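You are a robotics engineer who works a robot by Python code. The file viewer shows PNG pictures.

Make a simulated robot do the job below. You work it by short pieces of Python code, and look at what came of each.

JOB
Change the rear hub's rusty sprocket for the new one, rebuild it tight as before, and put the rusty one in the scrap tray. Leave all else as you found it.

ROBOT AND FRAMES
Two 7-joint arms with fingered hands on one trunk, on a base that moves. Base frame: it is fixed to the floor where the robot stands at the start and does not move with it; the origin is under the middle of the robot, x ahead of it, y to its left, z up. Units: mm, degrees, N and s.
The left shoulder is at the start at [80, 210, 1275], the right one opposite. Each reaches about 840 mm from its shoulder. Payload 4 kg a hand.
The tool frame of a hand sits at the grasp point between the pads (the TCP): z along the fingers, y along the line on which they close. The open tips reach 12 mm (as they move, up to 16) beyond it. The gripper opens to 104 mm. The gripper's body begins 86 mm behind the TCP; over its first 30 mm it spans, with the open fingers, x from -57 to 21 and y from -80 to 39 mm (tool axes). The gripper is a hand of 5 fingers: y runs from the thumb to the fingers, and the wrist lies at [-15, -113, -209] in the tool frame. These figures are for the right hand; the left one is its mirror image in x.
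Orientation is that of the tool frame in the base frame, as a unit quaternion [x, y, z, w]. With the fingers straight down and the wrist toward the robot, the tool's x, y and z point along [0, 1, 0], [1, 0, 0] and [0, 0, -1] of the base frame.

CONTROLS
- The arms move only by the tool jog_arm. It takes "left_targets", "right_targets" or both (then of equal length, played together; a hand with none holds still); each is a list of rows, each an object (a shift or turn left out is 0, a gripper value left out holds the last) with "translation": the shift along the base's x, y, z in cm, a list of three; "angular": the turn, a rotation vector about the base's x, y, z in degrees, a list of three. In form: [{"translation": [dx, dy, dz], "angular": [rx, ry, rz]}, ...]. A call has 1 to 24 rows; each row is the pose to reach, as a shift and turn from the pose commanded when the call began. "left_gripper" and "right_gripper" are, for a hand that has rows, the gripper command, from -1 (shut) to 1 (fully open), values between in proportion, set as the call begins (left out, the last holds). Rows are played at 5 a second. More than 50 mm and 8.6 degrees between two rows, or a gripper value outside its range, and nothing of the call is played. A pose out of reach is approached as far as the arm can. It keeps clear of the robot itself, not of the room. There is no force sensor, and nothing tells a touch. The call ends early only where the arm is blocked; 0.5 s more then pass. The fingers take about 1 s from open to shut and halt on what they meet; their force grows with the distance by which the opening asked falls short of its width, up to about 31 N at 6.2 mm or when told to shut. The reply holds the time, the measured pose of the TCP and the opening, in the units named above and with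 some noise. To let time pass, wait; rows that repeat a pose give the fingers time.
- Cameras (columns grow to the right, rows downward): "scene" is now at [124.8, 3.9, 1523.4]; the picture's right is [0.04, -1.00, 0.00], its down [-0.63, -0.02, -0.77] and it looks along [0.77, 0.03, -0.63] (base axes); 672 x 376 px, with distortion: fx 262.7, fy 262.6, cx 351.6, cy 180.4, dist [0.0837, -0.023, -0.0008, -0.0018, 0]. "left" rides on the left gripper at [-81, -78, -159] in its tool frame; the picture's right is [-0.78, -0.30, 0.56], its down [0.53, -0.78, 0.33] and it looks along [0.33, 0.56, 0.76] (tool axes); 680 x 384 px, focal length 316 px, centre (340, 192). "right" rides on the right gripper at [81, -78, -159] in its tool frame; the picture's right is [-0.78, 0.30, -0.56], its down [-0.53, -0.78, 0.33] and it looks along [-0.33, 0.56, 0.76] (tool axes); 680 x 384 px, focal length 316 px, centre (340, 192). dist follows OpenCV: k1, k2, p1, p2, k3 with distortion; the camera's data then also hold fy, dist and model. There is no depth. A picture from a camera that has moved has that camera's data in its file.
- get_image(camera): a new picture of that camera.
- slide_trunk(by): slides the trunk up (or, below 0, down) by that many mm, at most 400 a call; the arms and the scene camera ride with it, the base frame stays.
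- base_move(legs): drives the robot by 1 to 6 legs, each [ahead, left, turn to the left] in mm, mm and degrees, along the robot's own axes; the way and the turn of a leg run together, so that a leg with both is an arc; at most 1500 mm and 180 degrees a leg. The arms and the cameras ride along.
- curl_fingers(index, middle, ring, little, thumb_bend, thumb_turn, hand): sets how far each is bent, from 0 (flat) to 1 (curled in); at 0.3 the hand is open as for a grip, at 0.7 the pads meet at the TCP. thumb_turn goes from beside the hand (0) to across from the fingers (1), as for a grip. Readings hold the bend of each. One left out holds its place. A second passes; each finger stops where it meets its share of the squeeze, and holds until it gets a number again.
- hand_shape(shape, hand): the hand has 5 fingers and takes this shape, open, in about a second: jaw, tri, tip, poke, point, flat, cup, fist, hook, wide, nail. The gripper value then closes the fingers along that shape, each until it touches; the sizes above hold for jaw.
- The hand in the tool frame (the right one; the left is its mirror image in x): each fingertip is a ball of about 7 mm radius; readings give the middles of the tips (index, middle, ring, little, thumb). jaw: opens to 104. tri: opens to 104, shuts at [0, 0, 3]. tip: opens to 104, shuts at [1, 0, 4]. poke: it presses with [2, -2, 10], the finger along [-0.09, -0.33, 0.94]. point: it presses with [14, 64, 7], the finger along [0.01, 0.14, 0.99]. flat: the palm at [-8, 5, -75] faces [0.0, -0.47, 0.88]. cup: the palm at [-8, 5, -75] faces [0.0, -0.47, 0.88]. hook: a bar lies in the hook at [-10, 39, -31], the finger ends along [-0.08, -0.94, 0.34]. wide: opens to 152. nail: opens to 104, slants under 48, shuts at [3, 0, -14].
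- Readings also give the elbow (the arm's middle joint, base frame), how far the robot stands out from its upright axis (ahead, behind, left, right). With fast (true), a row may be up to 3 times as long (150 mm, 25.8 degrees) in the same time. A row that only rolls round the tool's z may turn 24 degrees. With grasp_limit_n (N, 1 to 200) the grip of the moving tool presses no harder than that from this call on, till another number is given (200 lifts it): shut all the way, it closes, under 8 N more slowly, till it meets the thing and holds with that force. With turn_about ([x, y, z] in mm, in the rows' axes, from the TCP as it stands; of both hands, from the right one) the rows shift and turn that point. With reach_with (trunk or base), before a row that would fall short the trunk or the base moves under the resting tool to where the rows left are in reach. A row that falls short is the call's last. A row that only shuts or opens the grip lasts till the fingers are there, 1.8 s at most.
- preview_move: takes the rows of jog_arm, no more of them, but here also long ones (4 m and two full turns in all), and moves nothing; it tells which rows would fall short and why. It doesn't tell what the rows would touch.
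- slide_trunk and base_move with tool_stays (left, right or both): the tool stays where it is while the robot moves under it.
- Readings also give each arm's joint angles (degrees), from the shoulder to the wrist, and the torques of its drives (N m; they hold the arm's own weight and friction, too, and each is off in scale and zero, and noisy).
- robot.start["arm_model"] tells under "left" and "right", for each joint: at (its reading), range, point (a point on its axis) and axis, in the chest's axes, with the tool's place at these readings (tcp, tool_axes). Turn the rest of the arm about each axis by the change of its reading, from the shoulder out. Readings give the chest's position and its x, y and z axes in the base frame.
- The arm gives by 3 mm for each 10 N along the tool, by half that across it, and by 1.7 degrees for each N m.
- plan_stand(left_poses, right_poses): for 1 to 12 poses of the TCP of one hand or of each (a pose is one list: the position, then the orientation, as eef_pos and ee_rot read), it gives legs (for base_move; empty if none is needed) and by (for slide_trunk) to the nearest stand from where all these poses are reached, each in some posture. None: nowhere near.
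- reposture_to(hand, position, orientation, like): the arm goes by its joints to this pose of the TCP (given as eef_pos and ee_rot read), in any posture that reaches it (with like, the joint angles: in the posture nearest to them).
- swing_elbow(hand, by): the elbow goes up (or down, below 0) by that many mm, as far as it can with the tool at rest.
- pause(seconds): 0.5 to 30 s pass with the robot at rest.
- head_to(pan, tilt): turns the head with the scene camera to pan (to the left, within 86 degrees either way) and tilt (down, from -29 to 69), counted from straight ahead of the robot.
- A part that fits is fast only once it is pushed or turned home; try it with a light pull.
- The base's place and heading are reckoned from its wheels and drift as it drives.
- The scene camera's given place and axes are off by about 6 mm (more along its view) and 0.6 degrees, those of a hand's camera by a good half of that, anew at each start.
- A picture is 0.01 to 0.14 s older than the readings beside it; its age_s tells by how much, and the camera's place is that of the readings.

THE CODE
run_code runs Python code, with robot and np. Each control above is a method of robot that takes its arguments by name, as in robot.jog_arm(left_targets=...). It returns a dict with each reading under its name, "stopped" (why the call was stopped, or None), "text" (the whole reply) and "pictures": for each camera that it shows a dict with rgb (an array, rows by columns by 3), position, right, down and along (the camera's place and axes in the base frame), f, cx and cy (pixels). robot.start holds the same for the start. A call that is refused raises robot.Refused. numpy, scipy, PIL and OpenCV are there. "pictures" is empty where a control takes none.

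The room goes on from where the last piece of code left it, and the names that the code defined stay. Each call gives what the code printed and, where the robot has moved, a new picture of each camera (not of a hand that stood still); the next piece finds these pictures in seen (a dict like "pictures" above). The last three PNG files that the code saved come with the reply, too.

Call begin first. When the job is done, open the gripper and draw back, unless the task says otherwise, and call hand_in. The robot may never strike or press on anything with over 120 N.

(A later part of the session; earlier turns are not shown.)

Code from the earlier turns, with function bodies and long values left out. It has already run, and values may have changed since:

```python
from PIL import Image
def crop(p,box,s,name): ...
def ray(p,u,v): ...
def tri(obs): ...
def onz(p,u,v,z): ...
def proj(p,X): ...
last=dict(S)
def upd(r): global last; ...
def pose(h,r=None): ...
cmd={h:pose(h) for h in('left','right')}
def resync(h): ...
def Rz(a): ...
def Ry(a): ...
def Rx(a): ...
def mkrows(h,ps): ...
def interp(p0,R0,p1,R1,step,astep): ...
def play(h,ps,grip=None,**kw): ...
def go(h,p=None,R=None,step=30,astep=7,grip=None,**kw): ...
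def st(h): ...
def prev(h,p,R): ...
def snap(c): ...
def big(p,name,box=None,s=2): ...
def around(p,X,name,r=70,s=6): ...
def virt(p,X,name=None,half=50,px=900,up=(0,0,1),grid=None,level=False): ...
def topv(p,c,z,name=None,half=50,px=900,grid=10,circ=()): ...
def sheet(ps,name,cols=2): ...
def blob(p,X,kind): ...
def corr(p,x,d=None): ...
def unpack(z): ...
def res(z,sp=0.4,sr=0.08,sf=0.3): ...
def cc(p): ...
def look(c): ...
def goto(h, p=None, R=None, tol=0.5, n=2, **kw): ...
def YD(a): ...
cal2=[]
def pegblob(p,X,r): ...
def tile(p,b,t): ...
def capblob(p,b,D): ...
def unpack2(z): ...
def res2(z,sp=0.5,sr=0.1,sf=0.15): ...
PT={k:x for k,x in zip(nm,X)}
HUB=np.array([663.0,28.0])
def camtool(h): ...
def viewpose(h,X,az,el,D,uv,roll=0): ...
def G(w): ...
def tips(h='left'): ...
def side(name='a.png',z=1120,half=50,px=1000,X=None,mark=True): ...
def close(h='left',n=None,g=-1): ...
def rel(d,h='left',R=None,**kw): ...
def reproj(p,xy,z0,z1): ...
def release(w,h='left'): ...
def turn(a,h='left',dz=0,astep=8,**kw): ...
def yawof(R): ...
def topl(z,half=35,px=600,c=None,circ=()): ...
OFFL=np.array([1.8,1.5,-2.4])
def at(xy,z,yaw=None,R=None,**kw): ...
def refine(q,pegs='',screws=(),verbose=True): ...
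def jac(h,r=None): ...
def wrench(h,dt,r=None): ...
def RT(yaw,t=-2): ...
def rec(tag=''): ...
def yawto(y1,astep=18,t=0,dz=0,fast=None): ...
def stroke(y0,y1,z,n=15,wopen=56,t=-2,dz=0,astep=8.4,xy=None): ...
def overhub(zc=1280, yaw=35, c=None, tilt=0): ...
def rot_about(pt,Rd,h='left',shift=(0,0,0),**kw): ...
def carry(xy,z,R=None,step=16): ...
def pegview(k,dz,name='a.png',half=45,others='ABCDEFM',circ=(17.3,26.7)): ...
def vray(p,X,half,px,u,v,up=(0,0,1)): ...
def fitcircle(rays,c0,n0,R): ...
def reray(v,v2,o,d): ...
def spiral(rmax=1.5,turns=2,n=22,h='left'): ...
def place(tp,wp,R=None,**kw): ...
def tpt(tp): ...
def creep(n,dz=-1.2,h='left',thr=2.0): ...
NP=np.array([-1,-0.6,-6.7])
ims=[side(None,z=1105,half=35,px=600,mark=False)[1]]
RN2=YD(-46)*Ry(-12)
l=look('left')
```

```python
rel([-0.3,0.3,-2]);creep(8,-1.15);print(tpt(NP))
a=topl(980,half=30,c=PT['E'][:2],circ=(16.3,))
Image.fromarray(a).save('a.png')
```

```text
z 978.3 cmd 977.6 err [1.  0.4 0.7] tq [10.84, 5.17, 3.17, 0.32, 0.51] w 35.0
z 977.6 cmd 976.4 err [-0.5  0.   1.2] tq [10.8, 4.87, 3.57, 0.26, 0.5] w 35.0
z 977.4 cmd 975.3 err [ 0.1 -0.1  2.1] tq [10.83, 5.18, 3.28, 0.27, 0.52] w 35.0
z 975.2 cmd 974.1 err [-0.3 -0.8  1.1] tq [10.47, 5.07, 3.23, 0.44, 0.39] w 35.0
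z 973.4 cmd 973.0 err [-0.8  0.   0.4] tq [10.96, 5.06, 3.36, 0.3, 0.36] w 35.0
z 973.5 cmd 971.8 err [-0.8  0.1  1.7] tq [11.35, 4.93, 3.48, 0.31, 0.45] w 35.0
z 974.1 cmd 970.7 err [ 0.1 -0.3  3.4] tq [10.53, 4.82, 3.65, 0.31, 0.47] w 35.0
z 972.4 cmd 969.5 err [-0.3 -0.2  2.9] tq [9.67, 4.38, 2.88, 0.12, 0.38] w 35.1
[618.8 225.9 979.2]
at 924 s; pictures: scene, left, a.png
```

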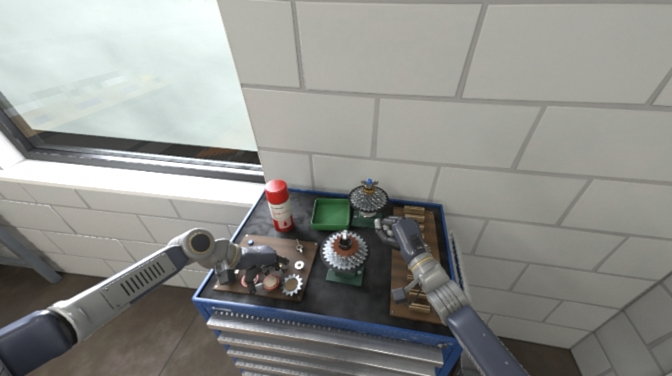

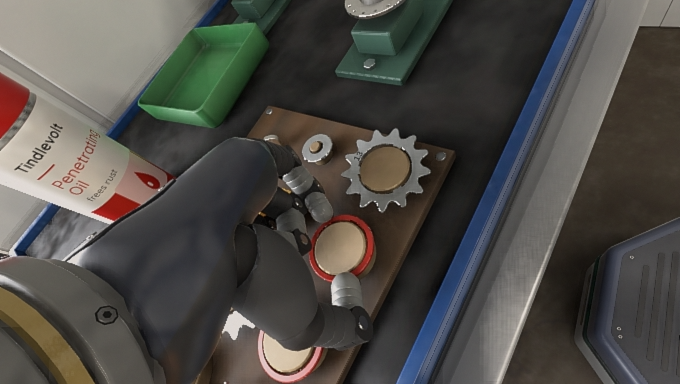

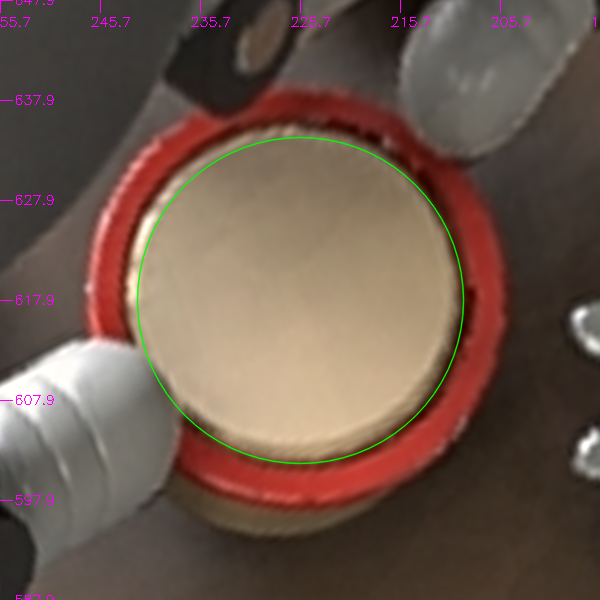

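```python
rel([0,0,1.5]);release(46);rel([0,0,25],step=6);rel([0,0,70]);at([640,200],1185,R=YD(-20));upd(robot.hand_shape(shape='tri',hand='left'));go('left',grip=G(65))
p,R=overhub(1262,0);p[:2]+=[0,4]
at(p,1185,R=R);at(p,p[2],step=15)
l=look('left');T2=l;print(l['position']);topv(l,HUB,1085.3,'b.png',half=45,px=900,grid=10,circ=(37.3,))
rel([0,0,75]);at(HUB,1175,R=YD(-50));at(HUB,1110,step=15);at(HUB,1097,step=4);creep(4,-1.1,thr=9);rec()
ims=[side(None,z=1100,half=50,px=600)[1]]
close(n=10);rec();ims.append(side(None,z=1100,half=50,px=600)[1])
rel([0,0,9],step=1.5);rec();ims.append(side(None,z=1100,half=50,px=600)[1])
Image.fromarray(np.hstack(ims)).save('a.png')
```

```text
[ 646.62   19.06 1265.82]
z 1096.7 cmd 1095.9 err [-1.1  0.1  0.8] tq [11.75, 5.74, 1.49, -0.28, 0.9] w 64.7
z 1096.2 cmd 1094.8 err [-0.6  0.3  1.4] tq [11.28, 5.59, 1.33, -0.2, 0.9] w 64.7
z 1094.4 cmd 1093.7 err [-2.   0.8  0.7] tq [10.94, 5.01, 1.24, -0.2, 0.5] w 64.7
z 1095.3 cmd 1092.6 err [ 0.1 -0.9  2.7] tq [11.34, 4.82, 1.33, -0.25, 0.54] w 65.2
 -50.0 err [ 0.1 -0.9  2.7] rerr 0.2 tq [0.38, 11.34, 4.82, 1.33, -0.25, 0.54, 0.19] [[-8.3, 40.0, 4.1], [9.2, 39.5, 4.0], [-0.3, -40.9, 3.2]]
closed w 52.2 tips [[-9.9, 33.7, 4.6], [7.9, 35.3, 4.5]] [-0.6, -34.1, 3.1]
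 -50.0 err [ 0.6 -0.2  2.6] rerr 0.1 tq [0.37, 9.71, 2.93, 1.42, -0.28, 0.01, 0.15] [[-9.9, 33.7, 4.6], [7.9, 35.3, 4.5], [-0.6, -34.1, 3.1]]
 -50.0 err [ 0.  -0.6  0.3] rerr 0.1 tq [0.7, 12.38, 5.74, 2.15, -0.28, 0.84, 0.34] [[-9.9, 33.7, 4.6], [7.9, 35.3, 4.5], [0.3, -32.3, 2.7]]
at 948 s; pictures: scene, left, b.png, a.png
```

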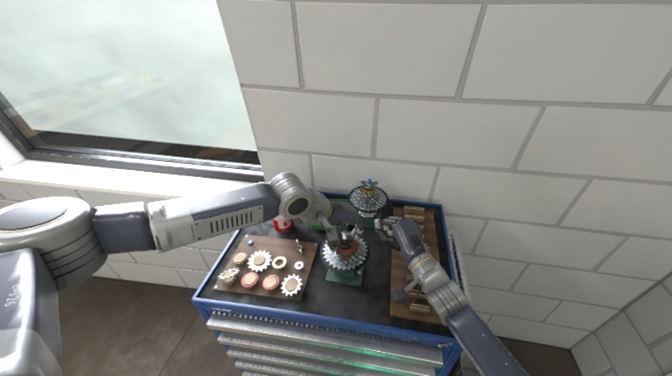

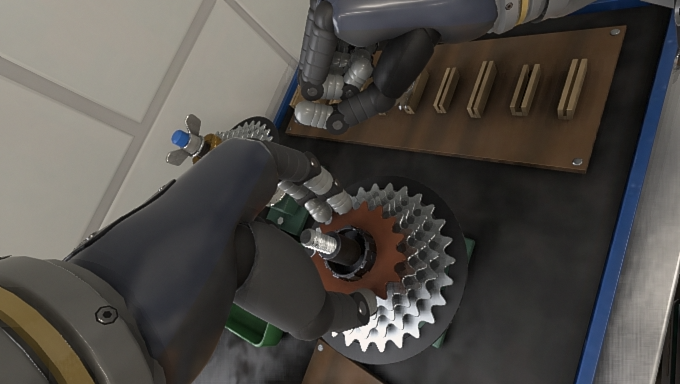

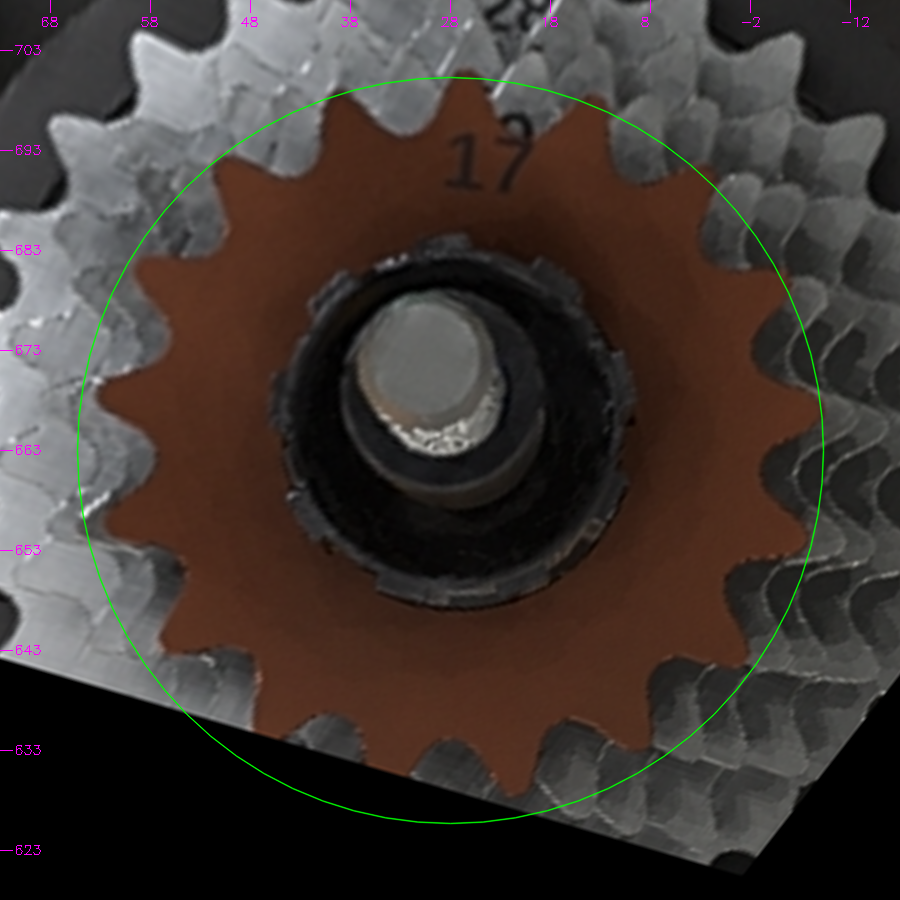

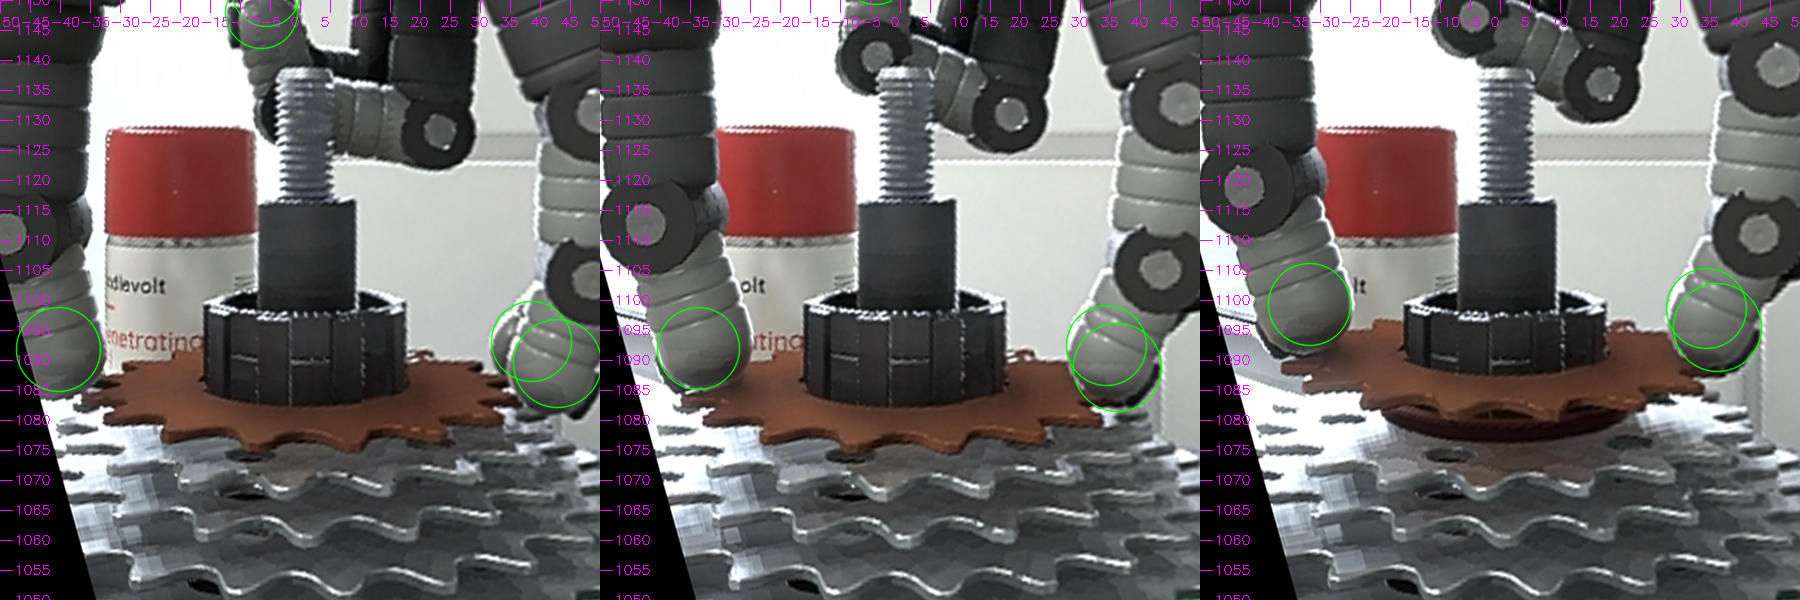

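```python
rel([0,0,22],step=1.5);rec()
ims=[side(None,z=1110,half=48,px=850,mark=False)[1]]
p0,R0=cmd['left']
play('left',[(p0+[0,0,d],R0) for d in (8,0,8,0)]+[(p0+[d,0,0],R0) for d in (3,-3,3,0)]);upd(robot.pause(seconds=4));rec()
ims.append(side(None,z=1110,half=48,px=850,mark=False)[1])
Image.fromarray(np.hstack(ims)).save('a.png')
topv(cc(cal2[12]) if False else T2,[850,85],985,'b.png',half=90,px=900,grid=20);
```

```text
-50.0 err [1.1 0.8 1.4] rerr 0.1 tq [0.58, 12.27, 5.56, 1.51, -0.17, 0.76, 0.27] [[-9.9, 33.7, 4.6], [7.9, 35.3, 4.5], [0.3, -32.3, 2.7]]
 -50.0 err [0.1 0.4 1.4] rerr 0.1 tq [0.31, 11.86, 6.09, 1.29, -0.26, 0.85, 0.24] [[-9.9, 33.7, 4.6], [7.9, 35.3, 4.5], [0.3, -32.3, 2.7]]
at 958 s; pictures: scene, left, a.png, b.png
```

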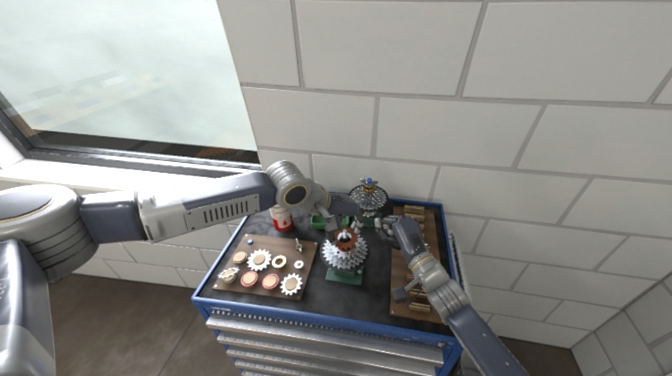

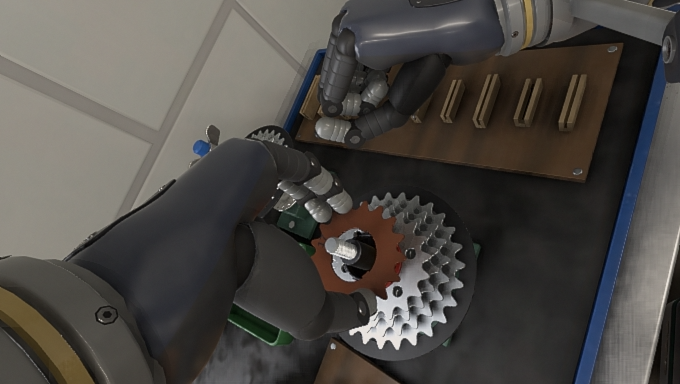

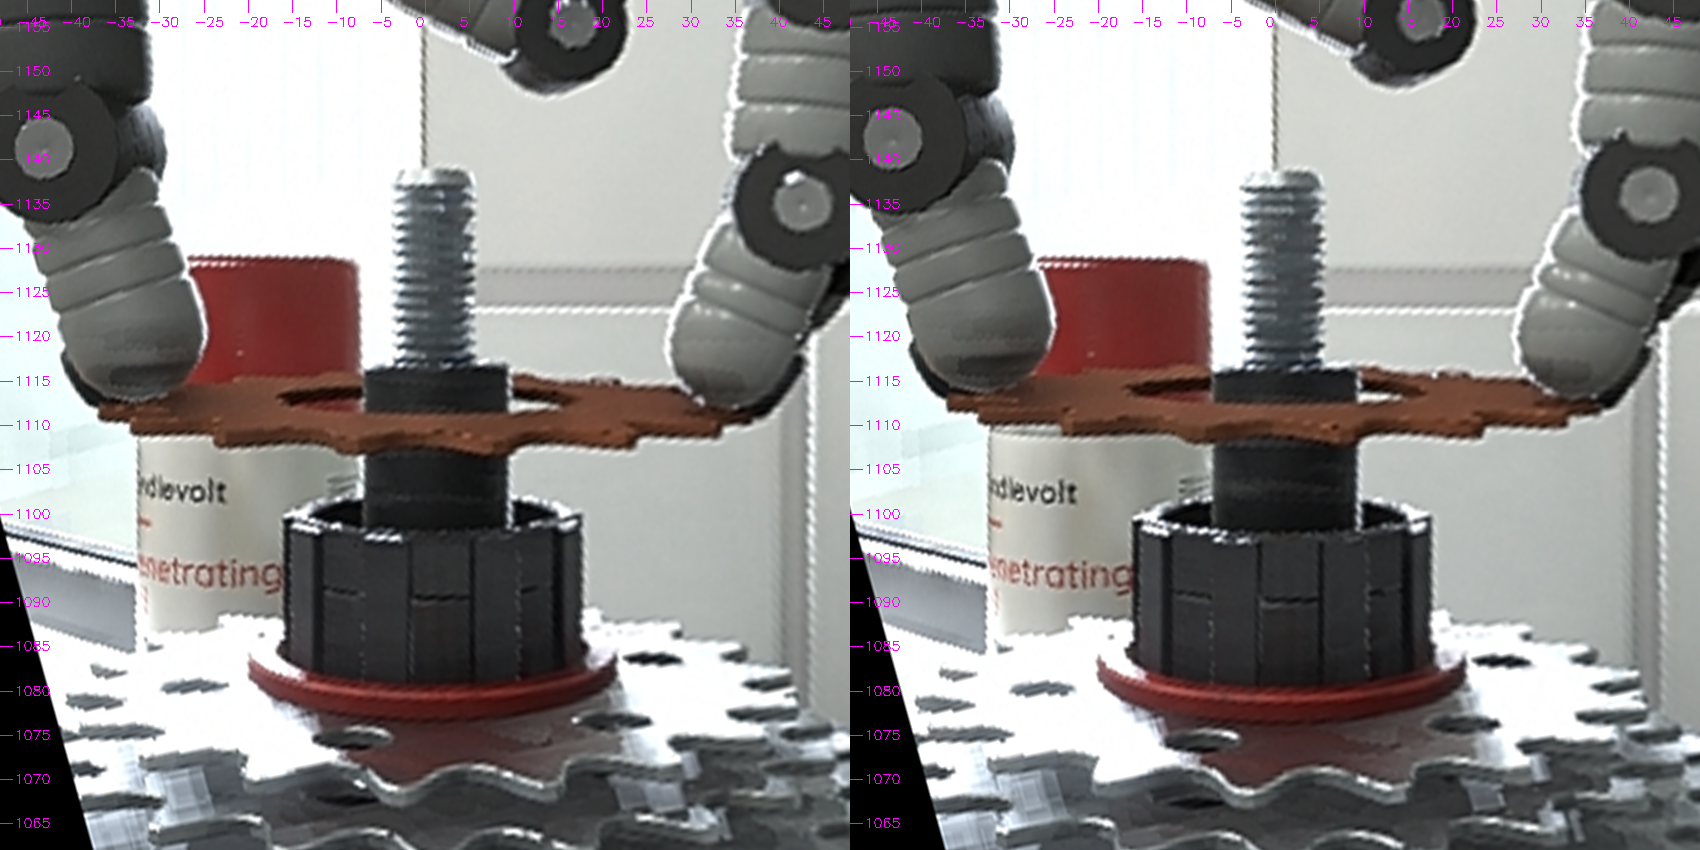

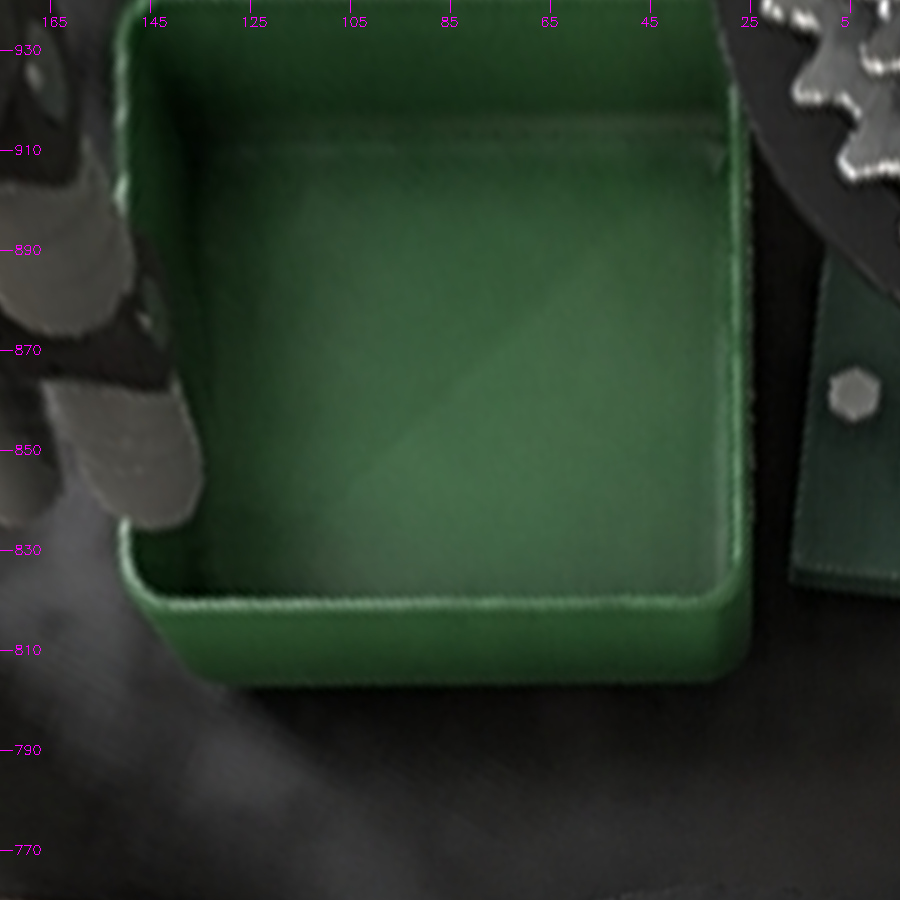

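```python
print(st('left'));print(st('right'))
```

```text
left t 957.5 pos [ 663.1   28.4 1125. ] err [-1.7 -1.1  3.8] rot err [-0.1  0.1  0.1] w 51.9 q [29.7, 87.4, -99.0, 83.0, 85.4, -43.7, 5.3]
None
right t 957.5 pos [ 717.6  -61.6 1104.4] err [-3.2  1.5  0.6] rot err [ 0.3 -0.   0.2] w 95.7 q [53.1, 24.1, -79.6, 77.2, 2.7, 18.0, 35.7]
None
at 958 s; pictures: none, as the robot has not moved
```

```python
print(OFFL, cmd['left'][0], yawof(cmd['left'][1]))
rel([0,0,48],step=8)
st('left');rec()
q,im=side('a.png',z=1140,half=60)
```

```text
[ 1.8  1.5 -2.4] [ 664.8   29.5 1121.2] -50.0
left t 959.1 pos [ 662.4   28.3 1172.9] err [-2.4 -1.2  3.7] rot err [-0.1  0.1  0.1] w 51.9 q [30.4, 91.3, -94.7, 84.3, 88.7, -48.4, 5.2]
 -50.0 err [-0.6  0.3  1.3] rerr 0.1 tq [-0.12, 12.36, 5.96, 1.11, -0.19, 0.84, 0.26] [[-9.9, 33.7, 4.6], [7.9, 35.3, 4.5], [0.3, -32.3, 2.7]]
at 959 s; pictures: scene, left, a.png
```

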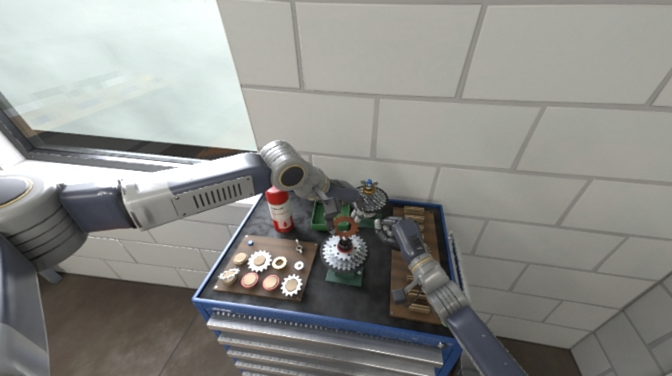

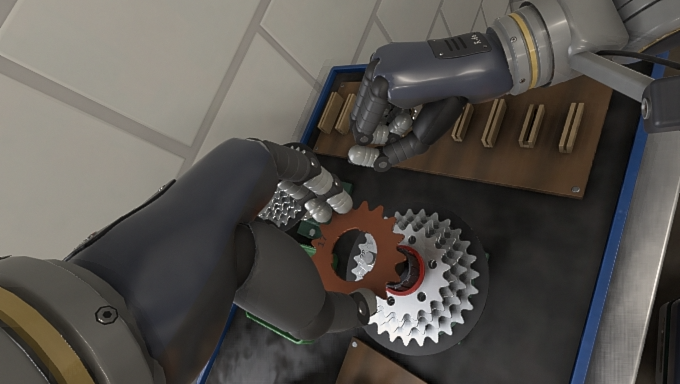

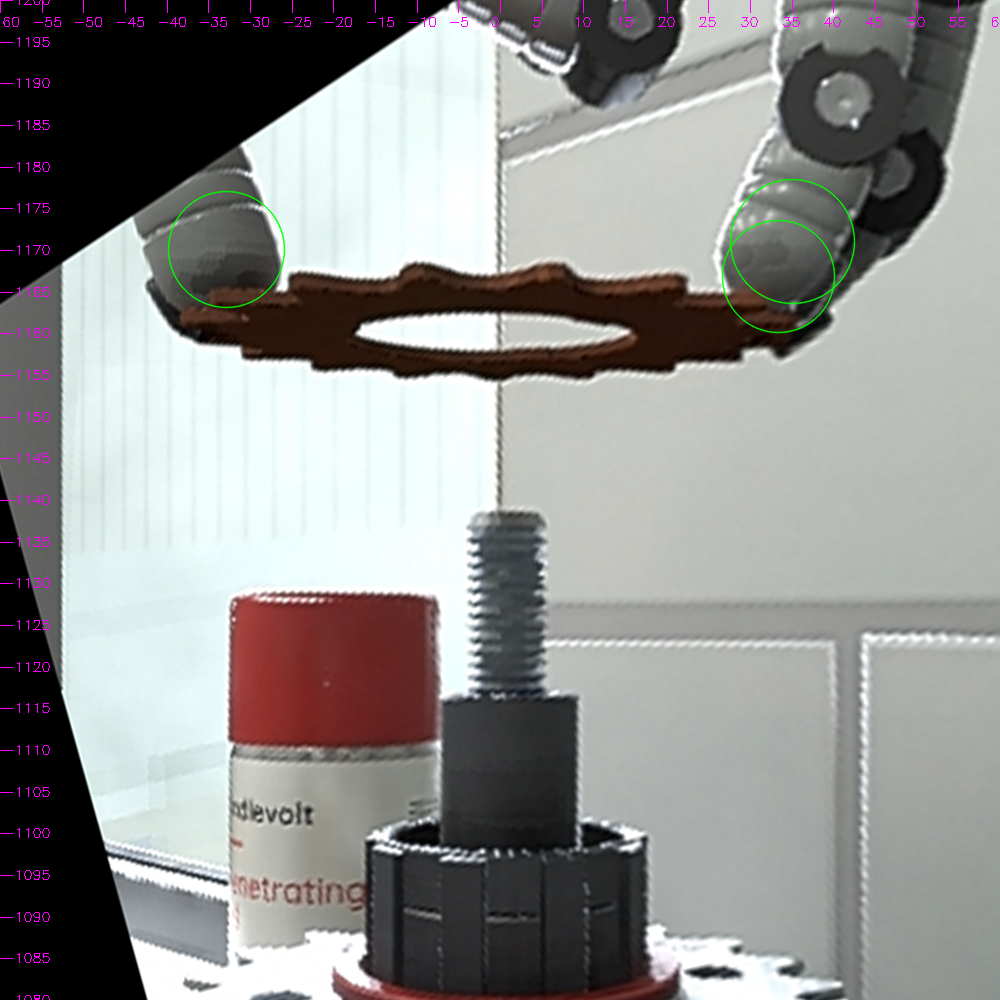

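```python
print(prev('left',np.array([875,95,1175.]),YD(-25)))
print(prev('left',np.array([875,95,975.]),YD(-25)))
print(last['left_elbow'] if 'left_elbow' in last else [k for k in last if 'elbow' in k])
print({k:v for k,v in last.items() if 'chest' in k or 'trunk' in k or 'base' in k})
```

```text
every row is in reach
left fingertips at the last pose, as now bent (base frame): [[899.0, 72.0, 1175.0], [909.0, 86.0, 1175.0], [880.0, 118.0, 1244.0], [883.0, 130.0, 1249.0], [843.0, 108.0, 1176.0]]
left hand would fall short: row 1 (row 1: joint 4 at its end (1 is at the shoulder); short by 31.0 mm and 3.0 degrees; the last pose is in reach with the trunk moved by -100.0 mm; with reach_with the robot looks for a place from which the rows are in reach)
left fingertips at the last pose, as now bent (base frame): [[899.0, 72.0, 975.0], [909.0, 86.0, 975.0], [880.0, 118.0, 1044.0], [883.0, 130.0, 1049.0], [843.0, 108.0, 976.0]]
[435.5, 381.2, 1407.9]
{'trunk travel left (down, up)': [-773.0, 67.0], 'chest position': [111.4, -0.1, 1398.3], 'chest axes': [[1.0, 0.0004, -0.0028], [-0.0004, 1.0, 0.0], [0.0028, 0.0, 1.0]]}
at 959 s; pictures: scene
```

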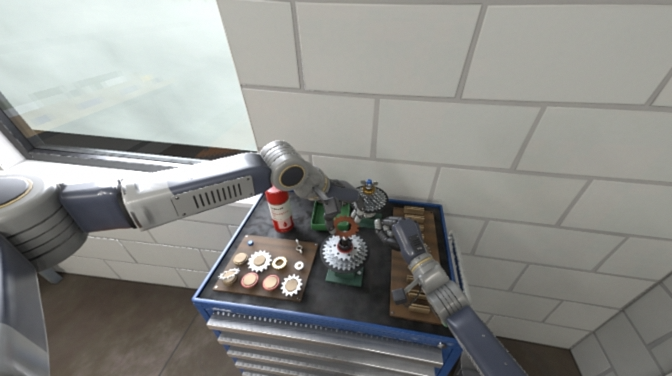

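```python
print({k:v for k,v in last.items() if k not in ('text','pictures')}.keys())
carry((760,65),1185,R=YD(-38),step=14)
carry((868,95),1185,R=YD(-25),step=14)
st('left');rec()
print(last['text'])
l=look('left')
im=topv(l,(880,89),986,half=110,px=880,grid=20)
im2=topv(l,(880,89),960,half=110,px=880,grid=20)
Image.fromarray(np.hstack([im,im2])).save('a.png')
```

```text
dict_keys(['stopped', 't', 'left_eef_pos', 'left_ee_rot', 'left_width', 'left_shape', 'left_bend', 'left_fingertips', 'left_joint angles', 'left_joint torques', 'left_elbow', 'right_eef_pos', 'right_ee_rot', 'right_width', 'right_shape', 'right_bend', 'right_fingertips', 'right_joint angles', 'right_joint torques', 'right_elbow', "left joints allow a turn about the tool's z of", 'trunk travel left (down, up)', 'robot x, y, heading', 'stands out', 'chest position', 'chest axes', 'head pan, tilt'])
left t 964.1 pos [ 866.2   96.8 1185.2] err [-3.6  0.3  2.6] rot err [-0.1  0.2 -0.2] w 51.8 q [6.3, 88.7, -84.8, 22.8, 91.3, -54.1, -10.9]
 -25.0 err [-1.8  1.8  0.2] rerr -0.2 tq [0.17, 18.37, 2.38, 1.69, -0.04, 0.95, 0.27] [[-9.9, 33.7, 4.6], [7.9, 35.3, 4.5], [0.3, -32.3, 2.7]]
t: 964.1
left_eef_pos: [866.2, 96.8, 1185.2]
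left_ee_rot: [0.844, 0.536, -0.002, 0.0]
left_width: 51.8
left_shape: tri
left_bend: [0.5, 0.47, 1.0, 1.0, 0.51, 1.0]
left_fingertips: [[-9.9, 33.7, 4.6], [7.9, 35.3, 4.5], [25.1, -3.9, -65.4], [37.4, -6.1, -70.3], [0.3, -32.3, 2.7]]
left_joint angles: [6.3, 88.7, -84.8, 22.8, 91.3, -54.1, -10.9]
left_joint torques: [0.17, 18.37, 2.38, 1.69, -0.04, 0.95, 0.27]
left_elbow: [485.1, 263.0, 1389.9]
right_eef_pos: [717.7, -61.7, 1104.4]
right_ee_rot: [0.473, 0.707, 0.5, 0.161]
right_width: 95.7
right_shape: fist
right_bend: [1.0, 1.0, 1.0, 1.0, 0.86, 0.85]
right_fingertips: [[6.3, -4.9, -58.1], [-9.4, -6.9, -57.6], [-25.0, -9.8, -62.7], [-36.5, -10.2, -67.0], [19.1, 17.8, -19.1]]
right_joint angles: [52.9, 23.8, -79.5, 76.3, 2.6, 18.9, 35.4]
right_joint torques: [-0.68, 5.83, 2.42, 6.68, 0.16, 1.17, -0.01]
right_elbow: [242.1, -316.6, 1123.8]
left joints allow a turn about the tool's z of: [10.0, -60.0]
trunk travel left (down, up): [-773.0, 67.0]
robot x, y, heading: [109.7, -0.4, -0.1]
stands out: [828.0, 270.0, 323.0, 387.0]
chest position: [113.2, 0.3, 1399.7]
chest axes: [[1.0, 0.0004, -0.0032], [-0.0004, 1.0, 0.0], [0.0032, 0.0, 1.0]]
head pan, tilt: [2.2, 39.1]
at 964 s; pictures: scene, left, a.png
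```

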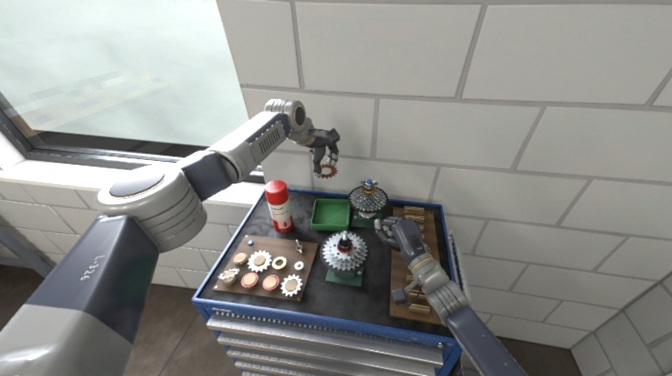

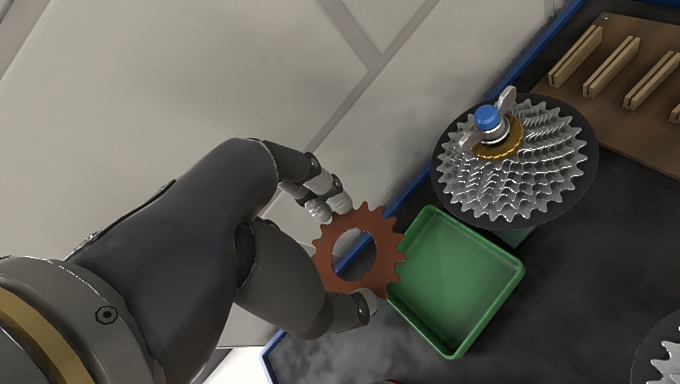

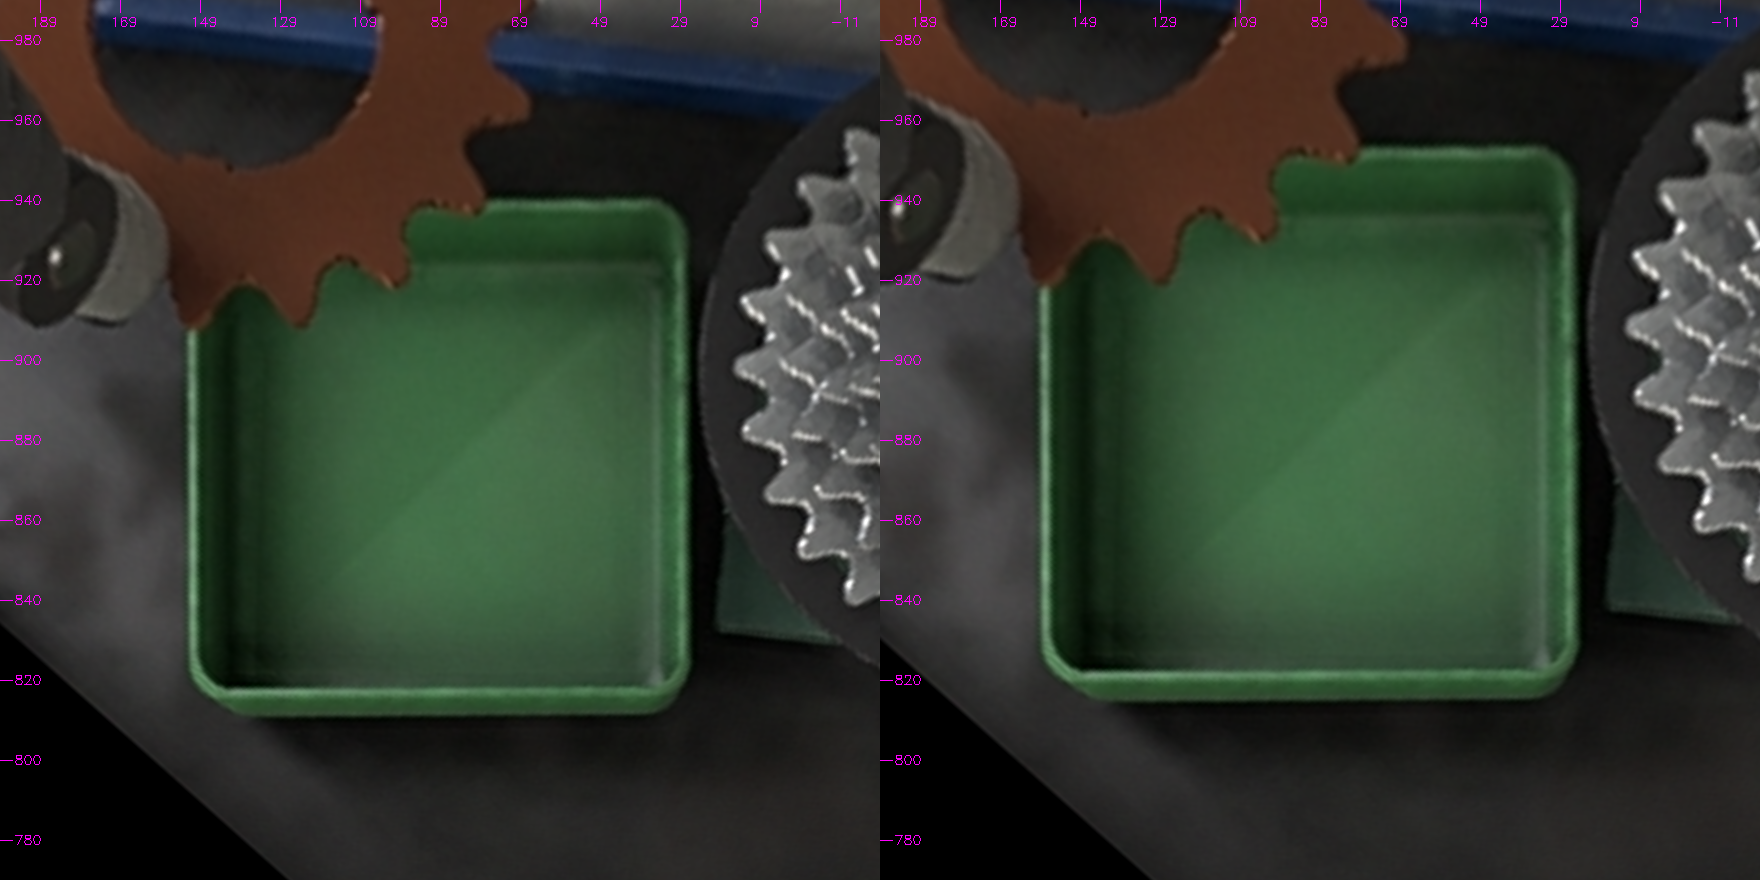

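```python
r=upd(robot.slide_trunk(by=-150,tool_stays='both'));print(r['stopped'])
resync('left');resync('right');st('left');st('right');print(last['left_elbow'],last['right_elbow'])
print(prev('left',np.array([878,93,972.]),YD(-25)))
carry((876,92),1100,R=YD(-25),step=14)
st('left');rec();print(last['left_elbow'])
```

```text
None
left t 967.2 pos [ 867.2   95.2 1186.3] err [0. 0. 0.] rot err [0. 0. 0.] w 51.8 q [-2.5, 104.1, -86.3, 5.1, 98.9, -68.5, -18.1]
right t 967.2 pos [ 718.5  -61.1 1105.7] err [0. 0. 0.] rot err [0. 0. 0.] w 95.7 q [50.9, 35.8, -74.8, 98.1, 11.8, -6.6, 37.8]
[478.8, 217.0, 1322.1] [278.4, -356.4, 1002.4]
every row is in reach
left fingertips at the last pose, as now bent (base frame): [[903.0, 71.0, 967.0], [913.0, 86.0, 967.0], [884.0, 118.0, 1036.0], [887.0, 129.0, 1041.0], [847.0, 107.0, 968.0]]
left t 969.0 pos [ 876.4   92.5 1095.2] err [-1.4 -1.  -2.4] rot err [-0.1 -0.1  0.3] w 51.8 q [0.5, 95.1, -84.9, 11.7, 95.3, -60.0, -15.5]
 -25.0 err [ 0.4  0.5 -4.8] rerr 0.3 tq [0.56, 18.63, 1.0, 1.42, -0.08, 0.89, 0.35] [[-9.9, 33.7, 4.6], [9.3, 35.7, 3.9], [0.3, -32.3, 2.7]]
[489.9, 233.0, 1273.8]
at 969 s; pictures: scene, left
```

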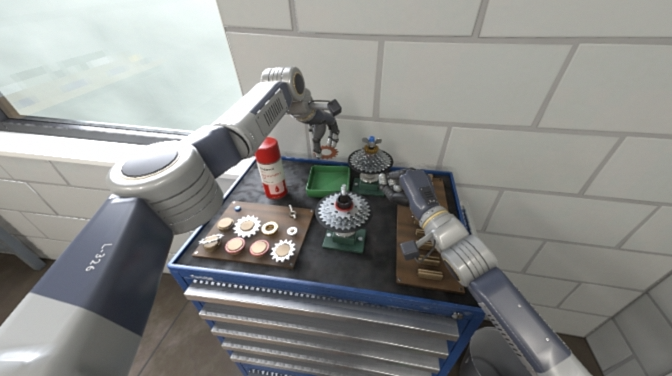

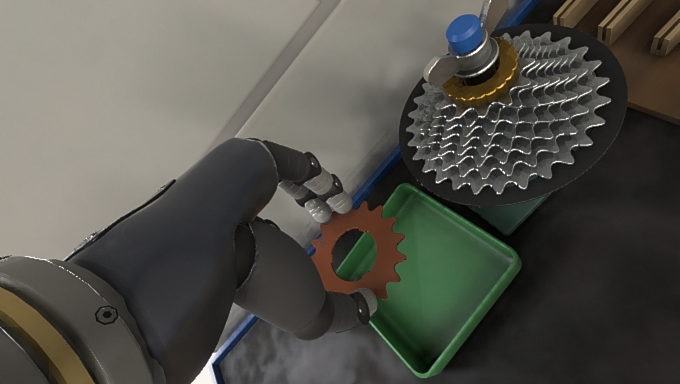

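```python
def avgpose(h,n=3):
    ps=[]
    for i in range(n):
        upd(robot.pause(seconds=0.5));ps.append(pose(h)[0])
    return np.mean(ps,0)
OFFL=np.zeros(3)
pm=avgpose('left');cmd['left']=(pm,cmd['left'][1]);print(pm)
carry((877,92),1005,R=YD(-25),step=14)
st('left');rec();print(last['left_elbow'])
l=look('left')
im=topv(l,(880,89),986,half=90,px=810,grid=20)
im2=topv(l,(880,89),960,half=90,px=810,grid=20)
Image.fromarray(np.hstack([im,im2])).save('a.png')
```

```text
[ 875.93   92.97 1096.37]
left t 972.5 pos [ 878.8   93.3 1005.1] err [1.8 1.3 0.1] rot err [-0.1 -0.1  0.3] w 51.8 q [-0.5, 86.2, -82.4, 9.9, 92.9, -51.7, -18.5]
 -25.0 err [1.8 1.3 0.1] rerr 0.3 tq [0.47, 17.56, 0.87, 2.19, -0.12, 0.96, 0.3] [[-9.9, 33.7, 4.6], [9.3, 35.7, 3.9], [0.3, -32.3, 2.7]]
[486.5, 224.8, 1224.6]
at 972 s; pictures: scene, left, a.png
```

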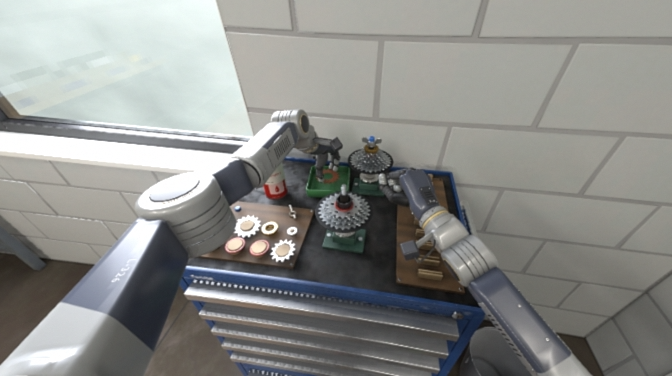

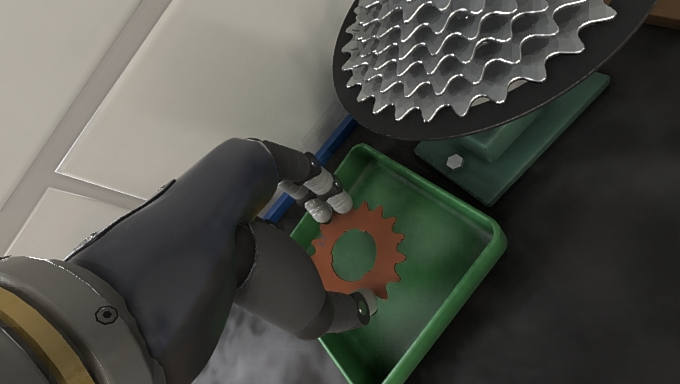

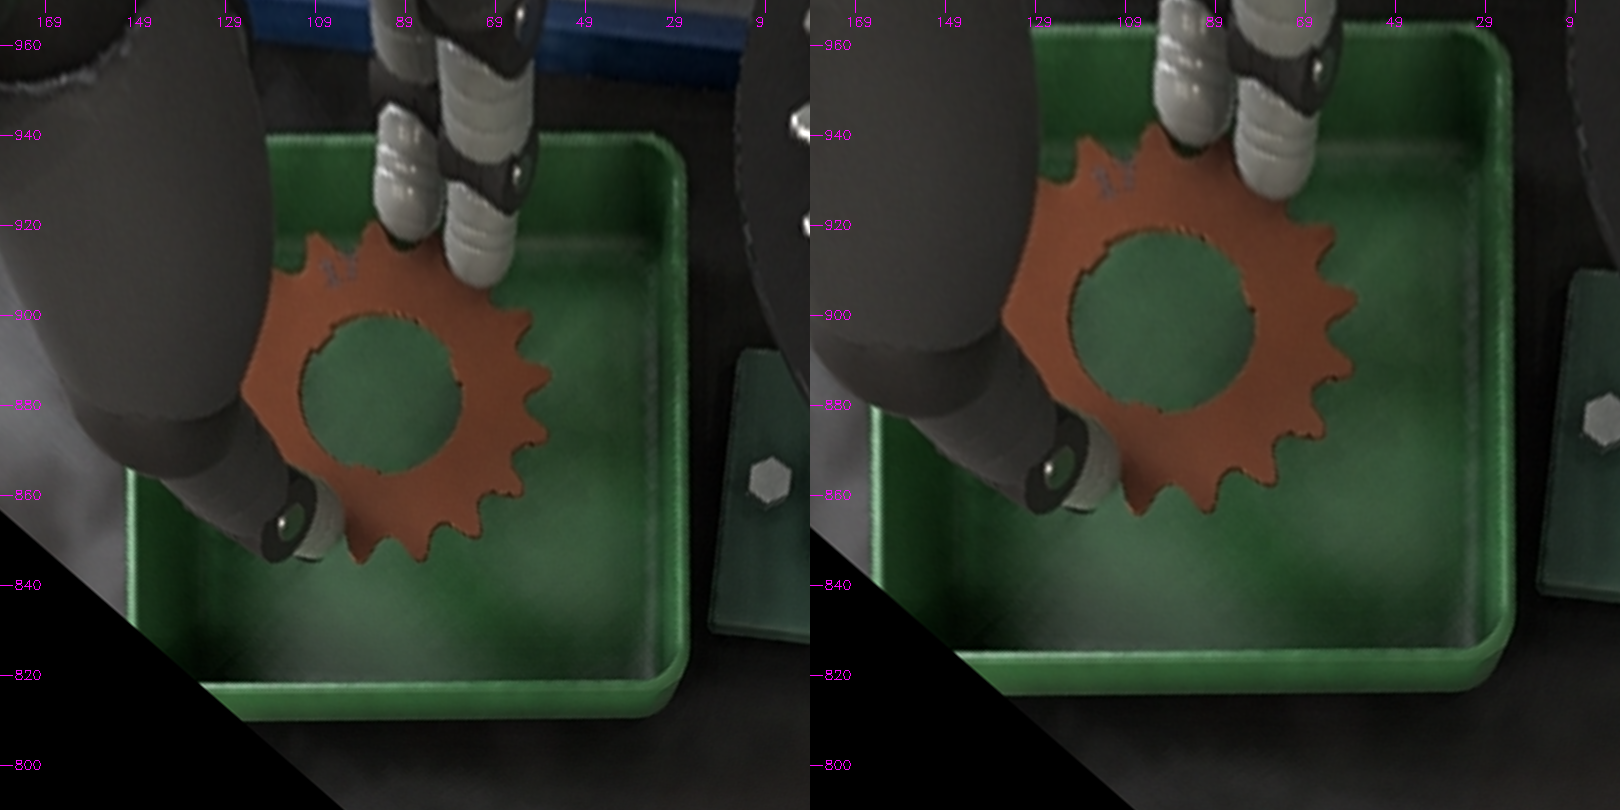

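```python
carry((874,91),979,step=8)
creep(9,dz=-1.3,thr=1.5)
rec()
```

```text
z 978.3 cmd 977.7 err [0.2 0.9 0.6] tq [17.86, 1.63, 1.39, 0.04, 0.8] w 51.8
z 978.2 cmd 976.4 err [0.5 0.7 1.8] tq [17.98, 1.34, 2.0, -0.1, 0.83] w 51.8
z 976.5 cmd 975.1 err [1.8 0.8 1.4] tq [16.76, 1.21, 1.41, -0.02, 0.83] w 51.3
z 976.2 cmd 973.8 err [2.3 0.4 2.4] tq [15.27, 0.59, 2.09, -0.04, 0.44] w 51.5
contact
 -25.0 err [2.3 0.4 2.4] rerr 0.4 tq [0.07, 15.27, 0.59, 2.09, -0.04, 0.44, 0.32] [[-9.9, 33.7, 4.6], [9.3, 35.7, 3.9], [-0.1, -34.2, 3.0]]
at 976 s; pictures: scene, left
```

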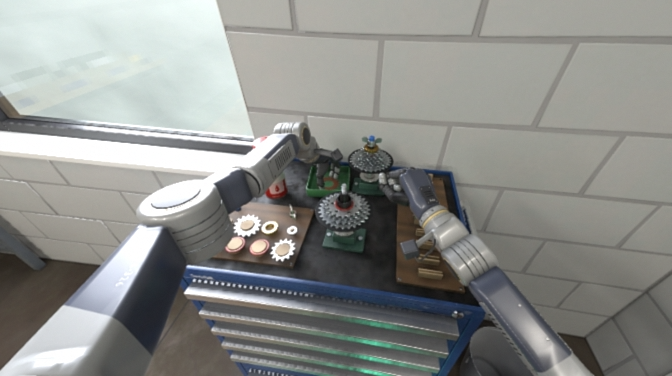

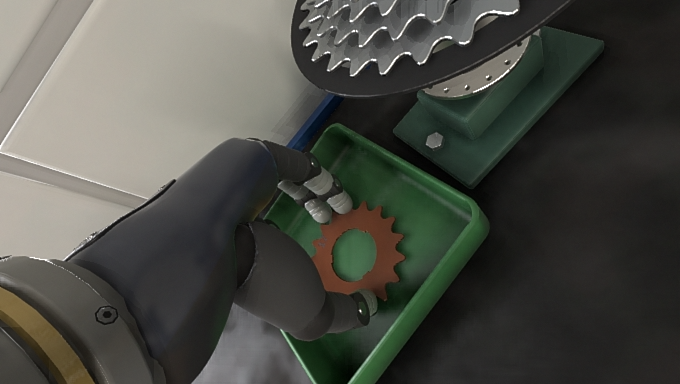

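```python
rel([0,0,3])
release(58);print(last['left_width'],last['left_fingertips'])
release(66);print(last['left_width'],last['left_fingertips'])
rel([0,0,30],step=8)
l=look('left')
im=topv(l,(880,89),986,half=90,px=810,grid=20)
im2=topv(l,(880,89),964,half=90,px=810,grid=20)
Image.fromarray(np.hstack([im,im2])).save('a.png')
```

```text
58.0 [[-8.6, 35.6, 4.0], [9.3, 35.7, 3.9], [25.2, -7.0, -54.7], [36.6, -7.9, -62.0], [0.1, -37.0, 2.7]]
65.7 [[-9.2, 40.0, 3.5], [8.5, 40.0, 3.5], [25.2, -7.0, -54.7], [36.6, -7.9, -62.0], [0.1, -41.3, 2.4]]
at 980 s; pictures: scene, left, a.png
```

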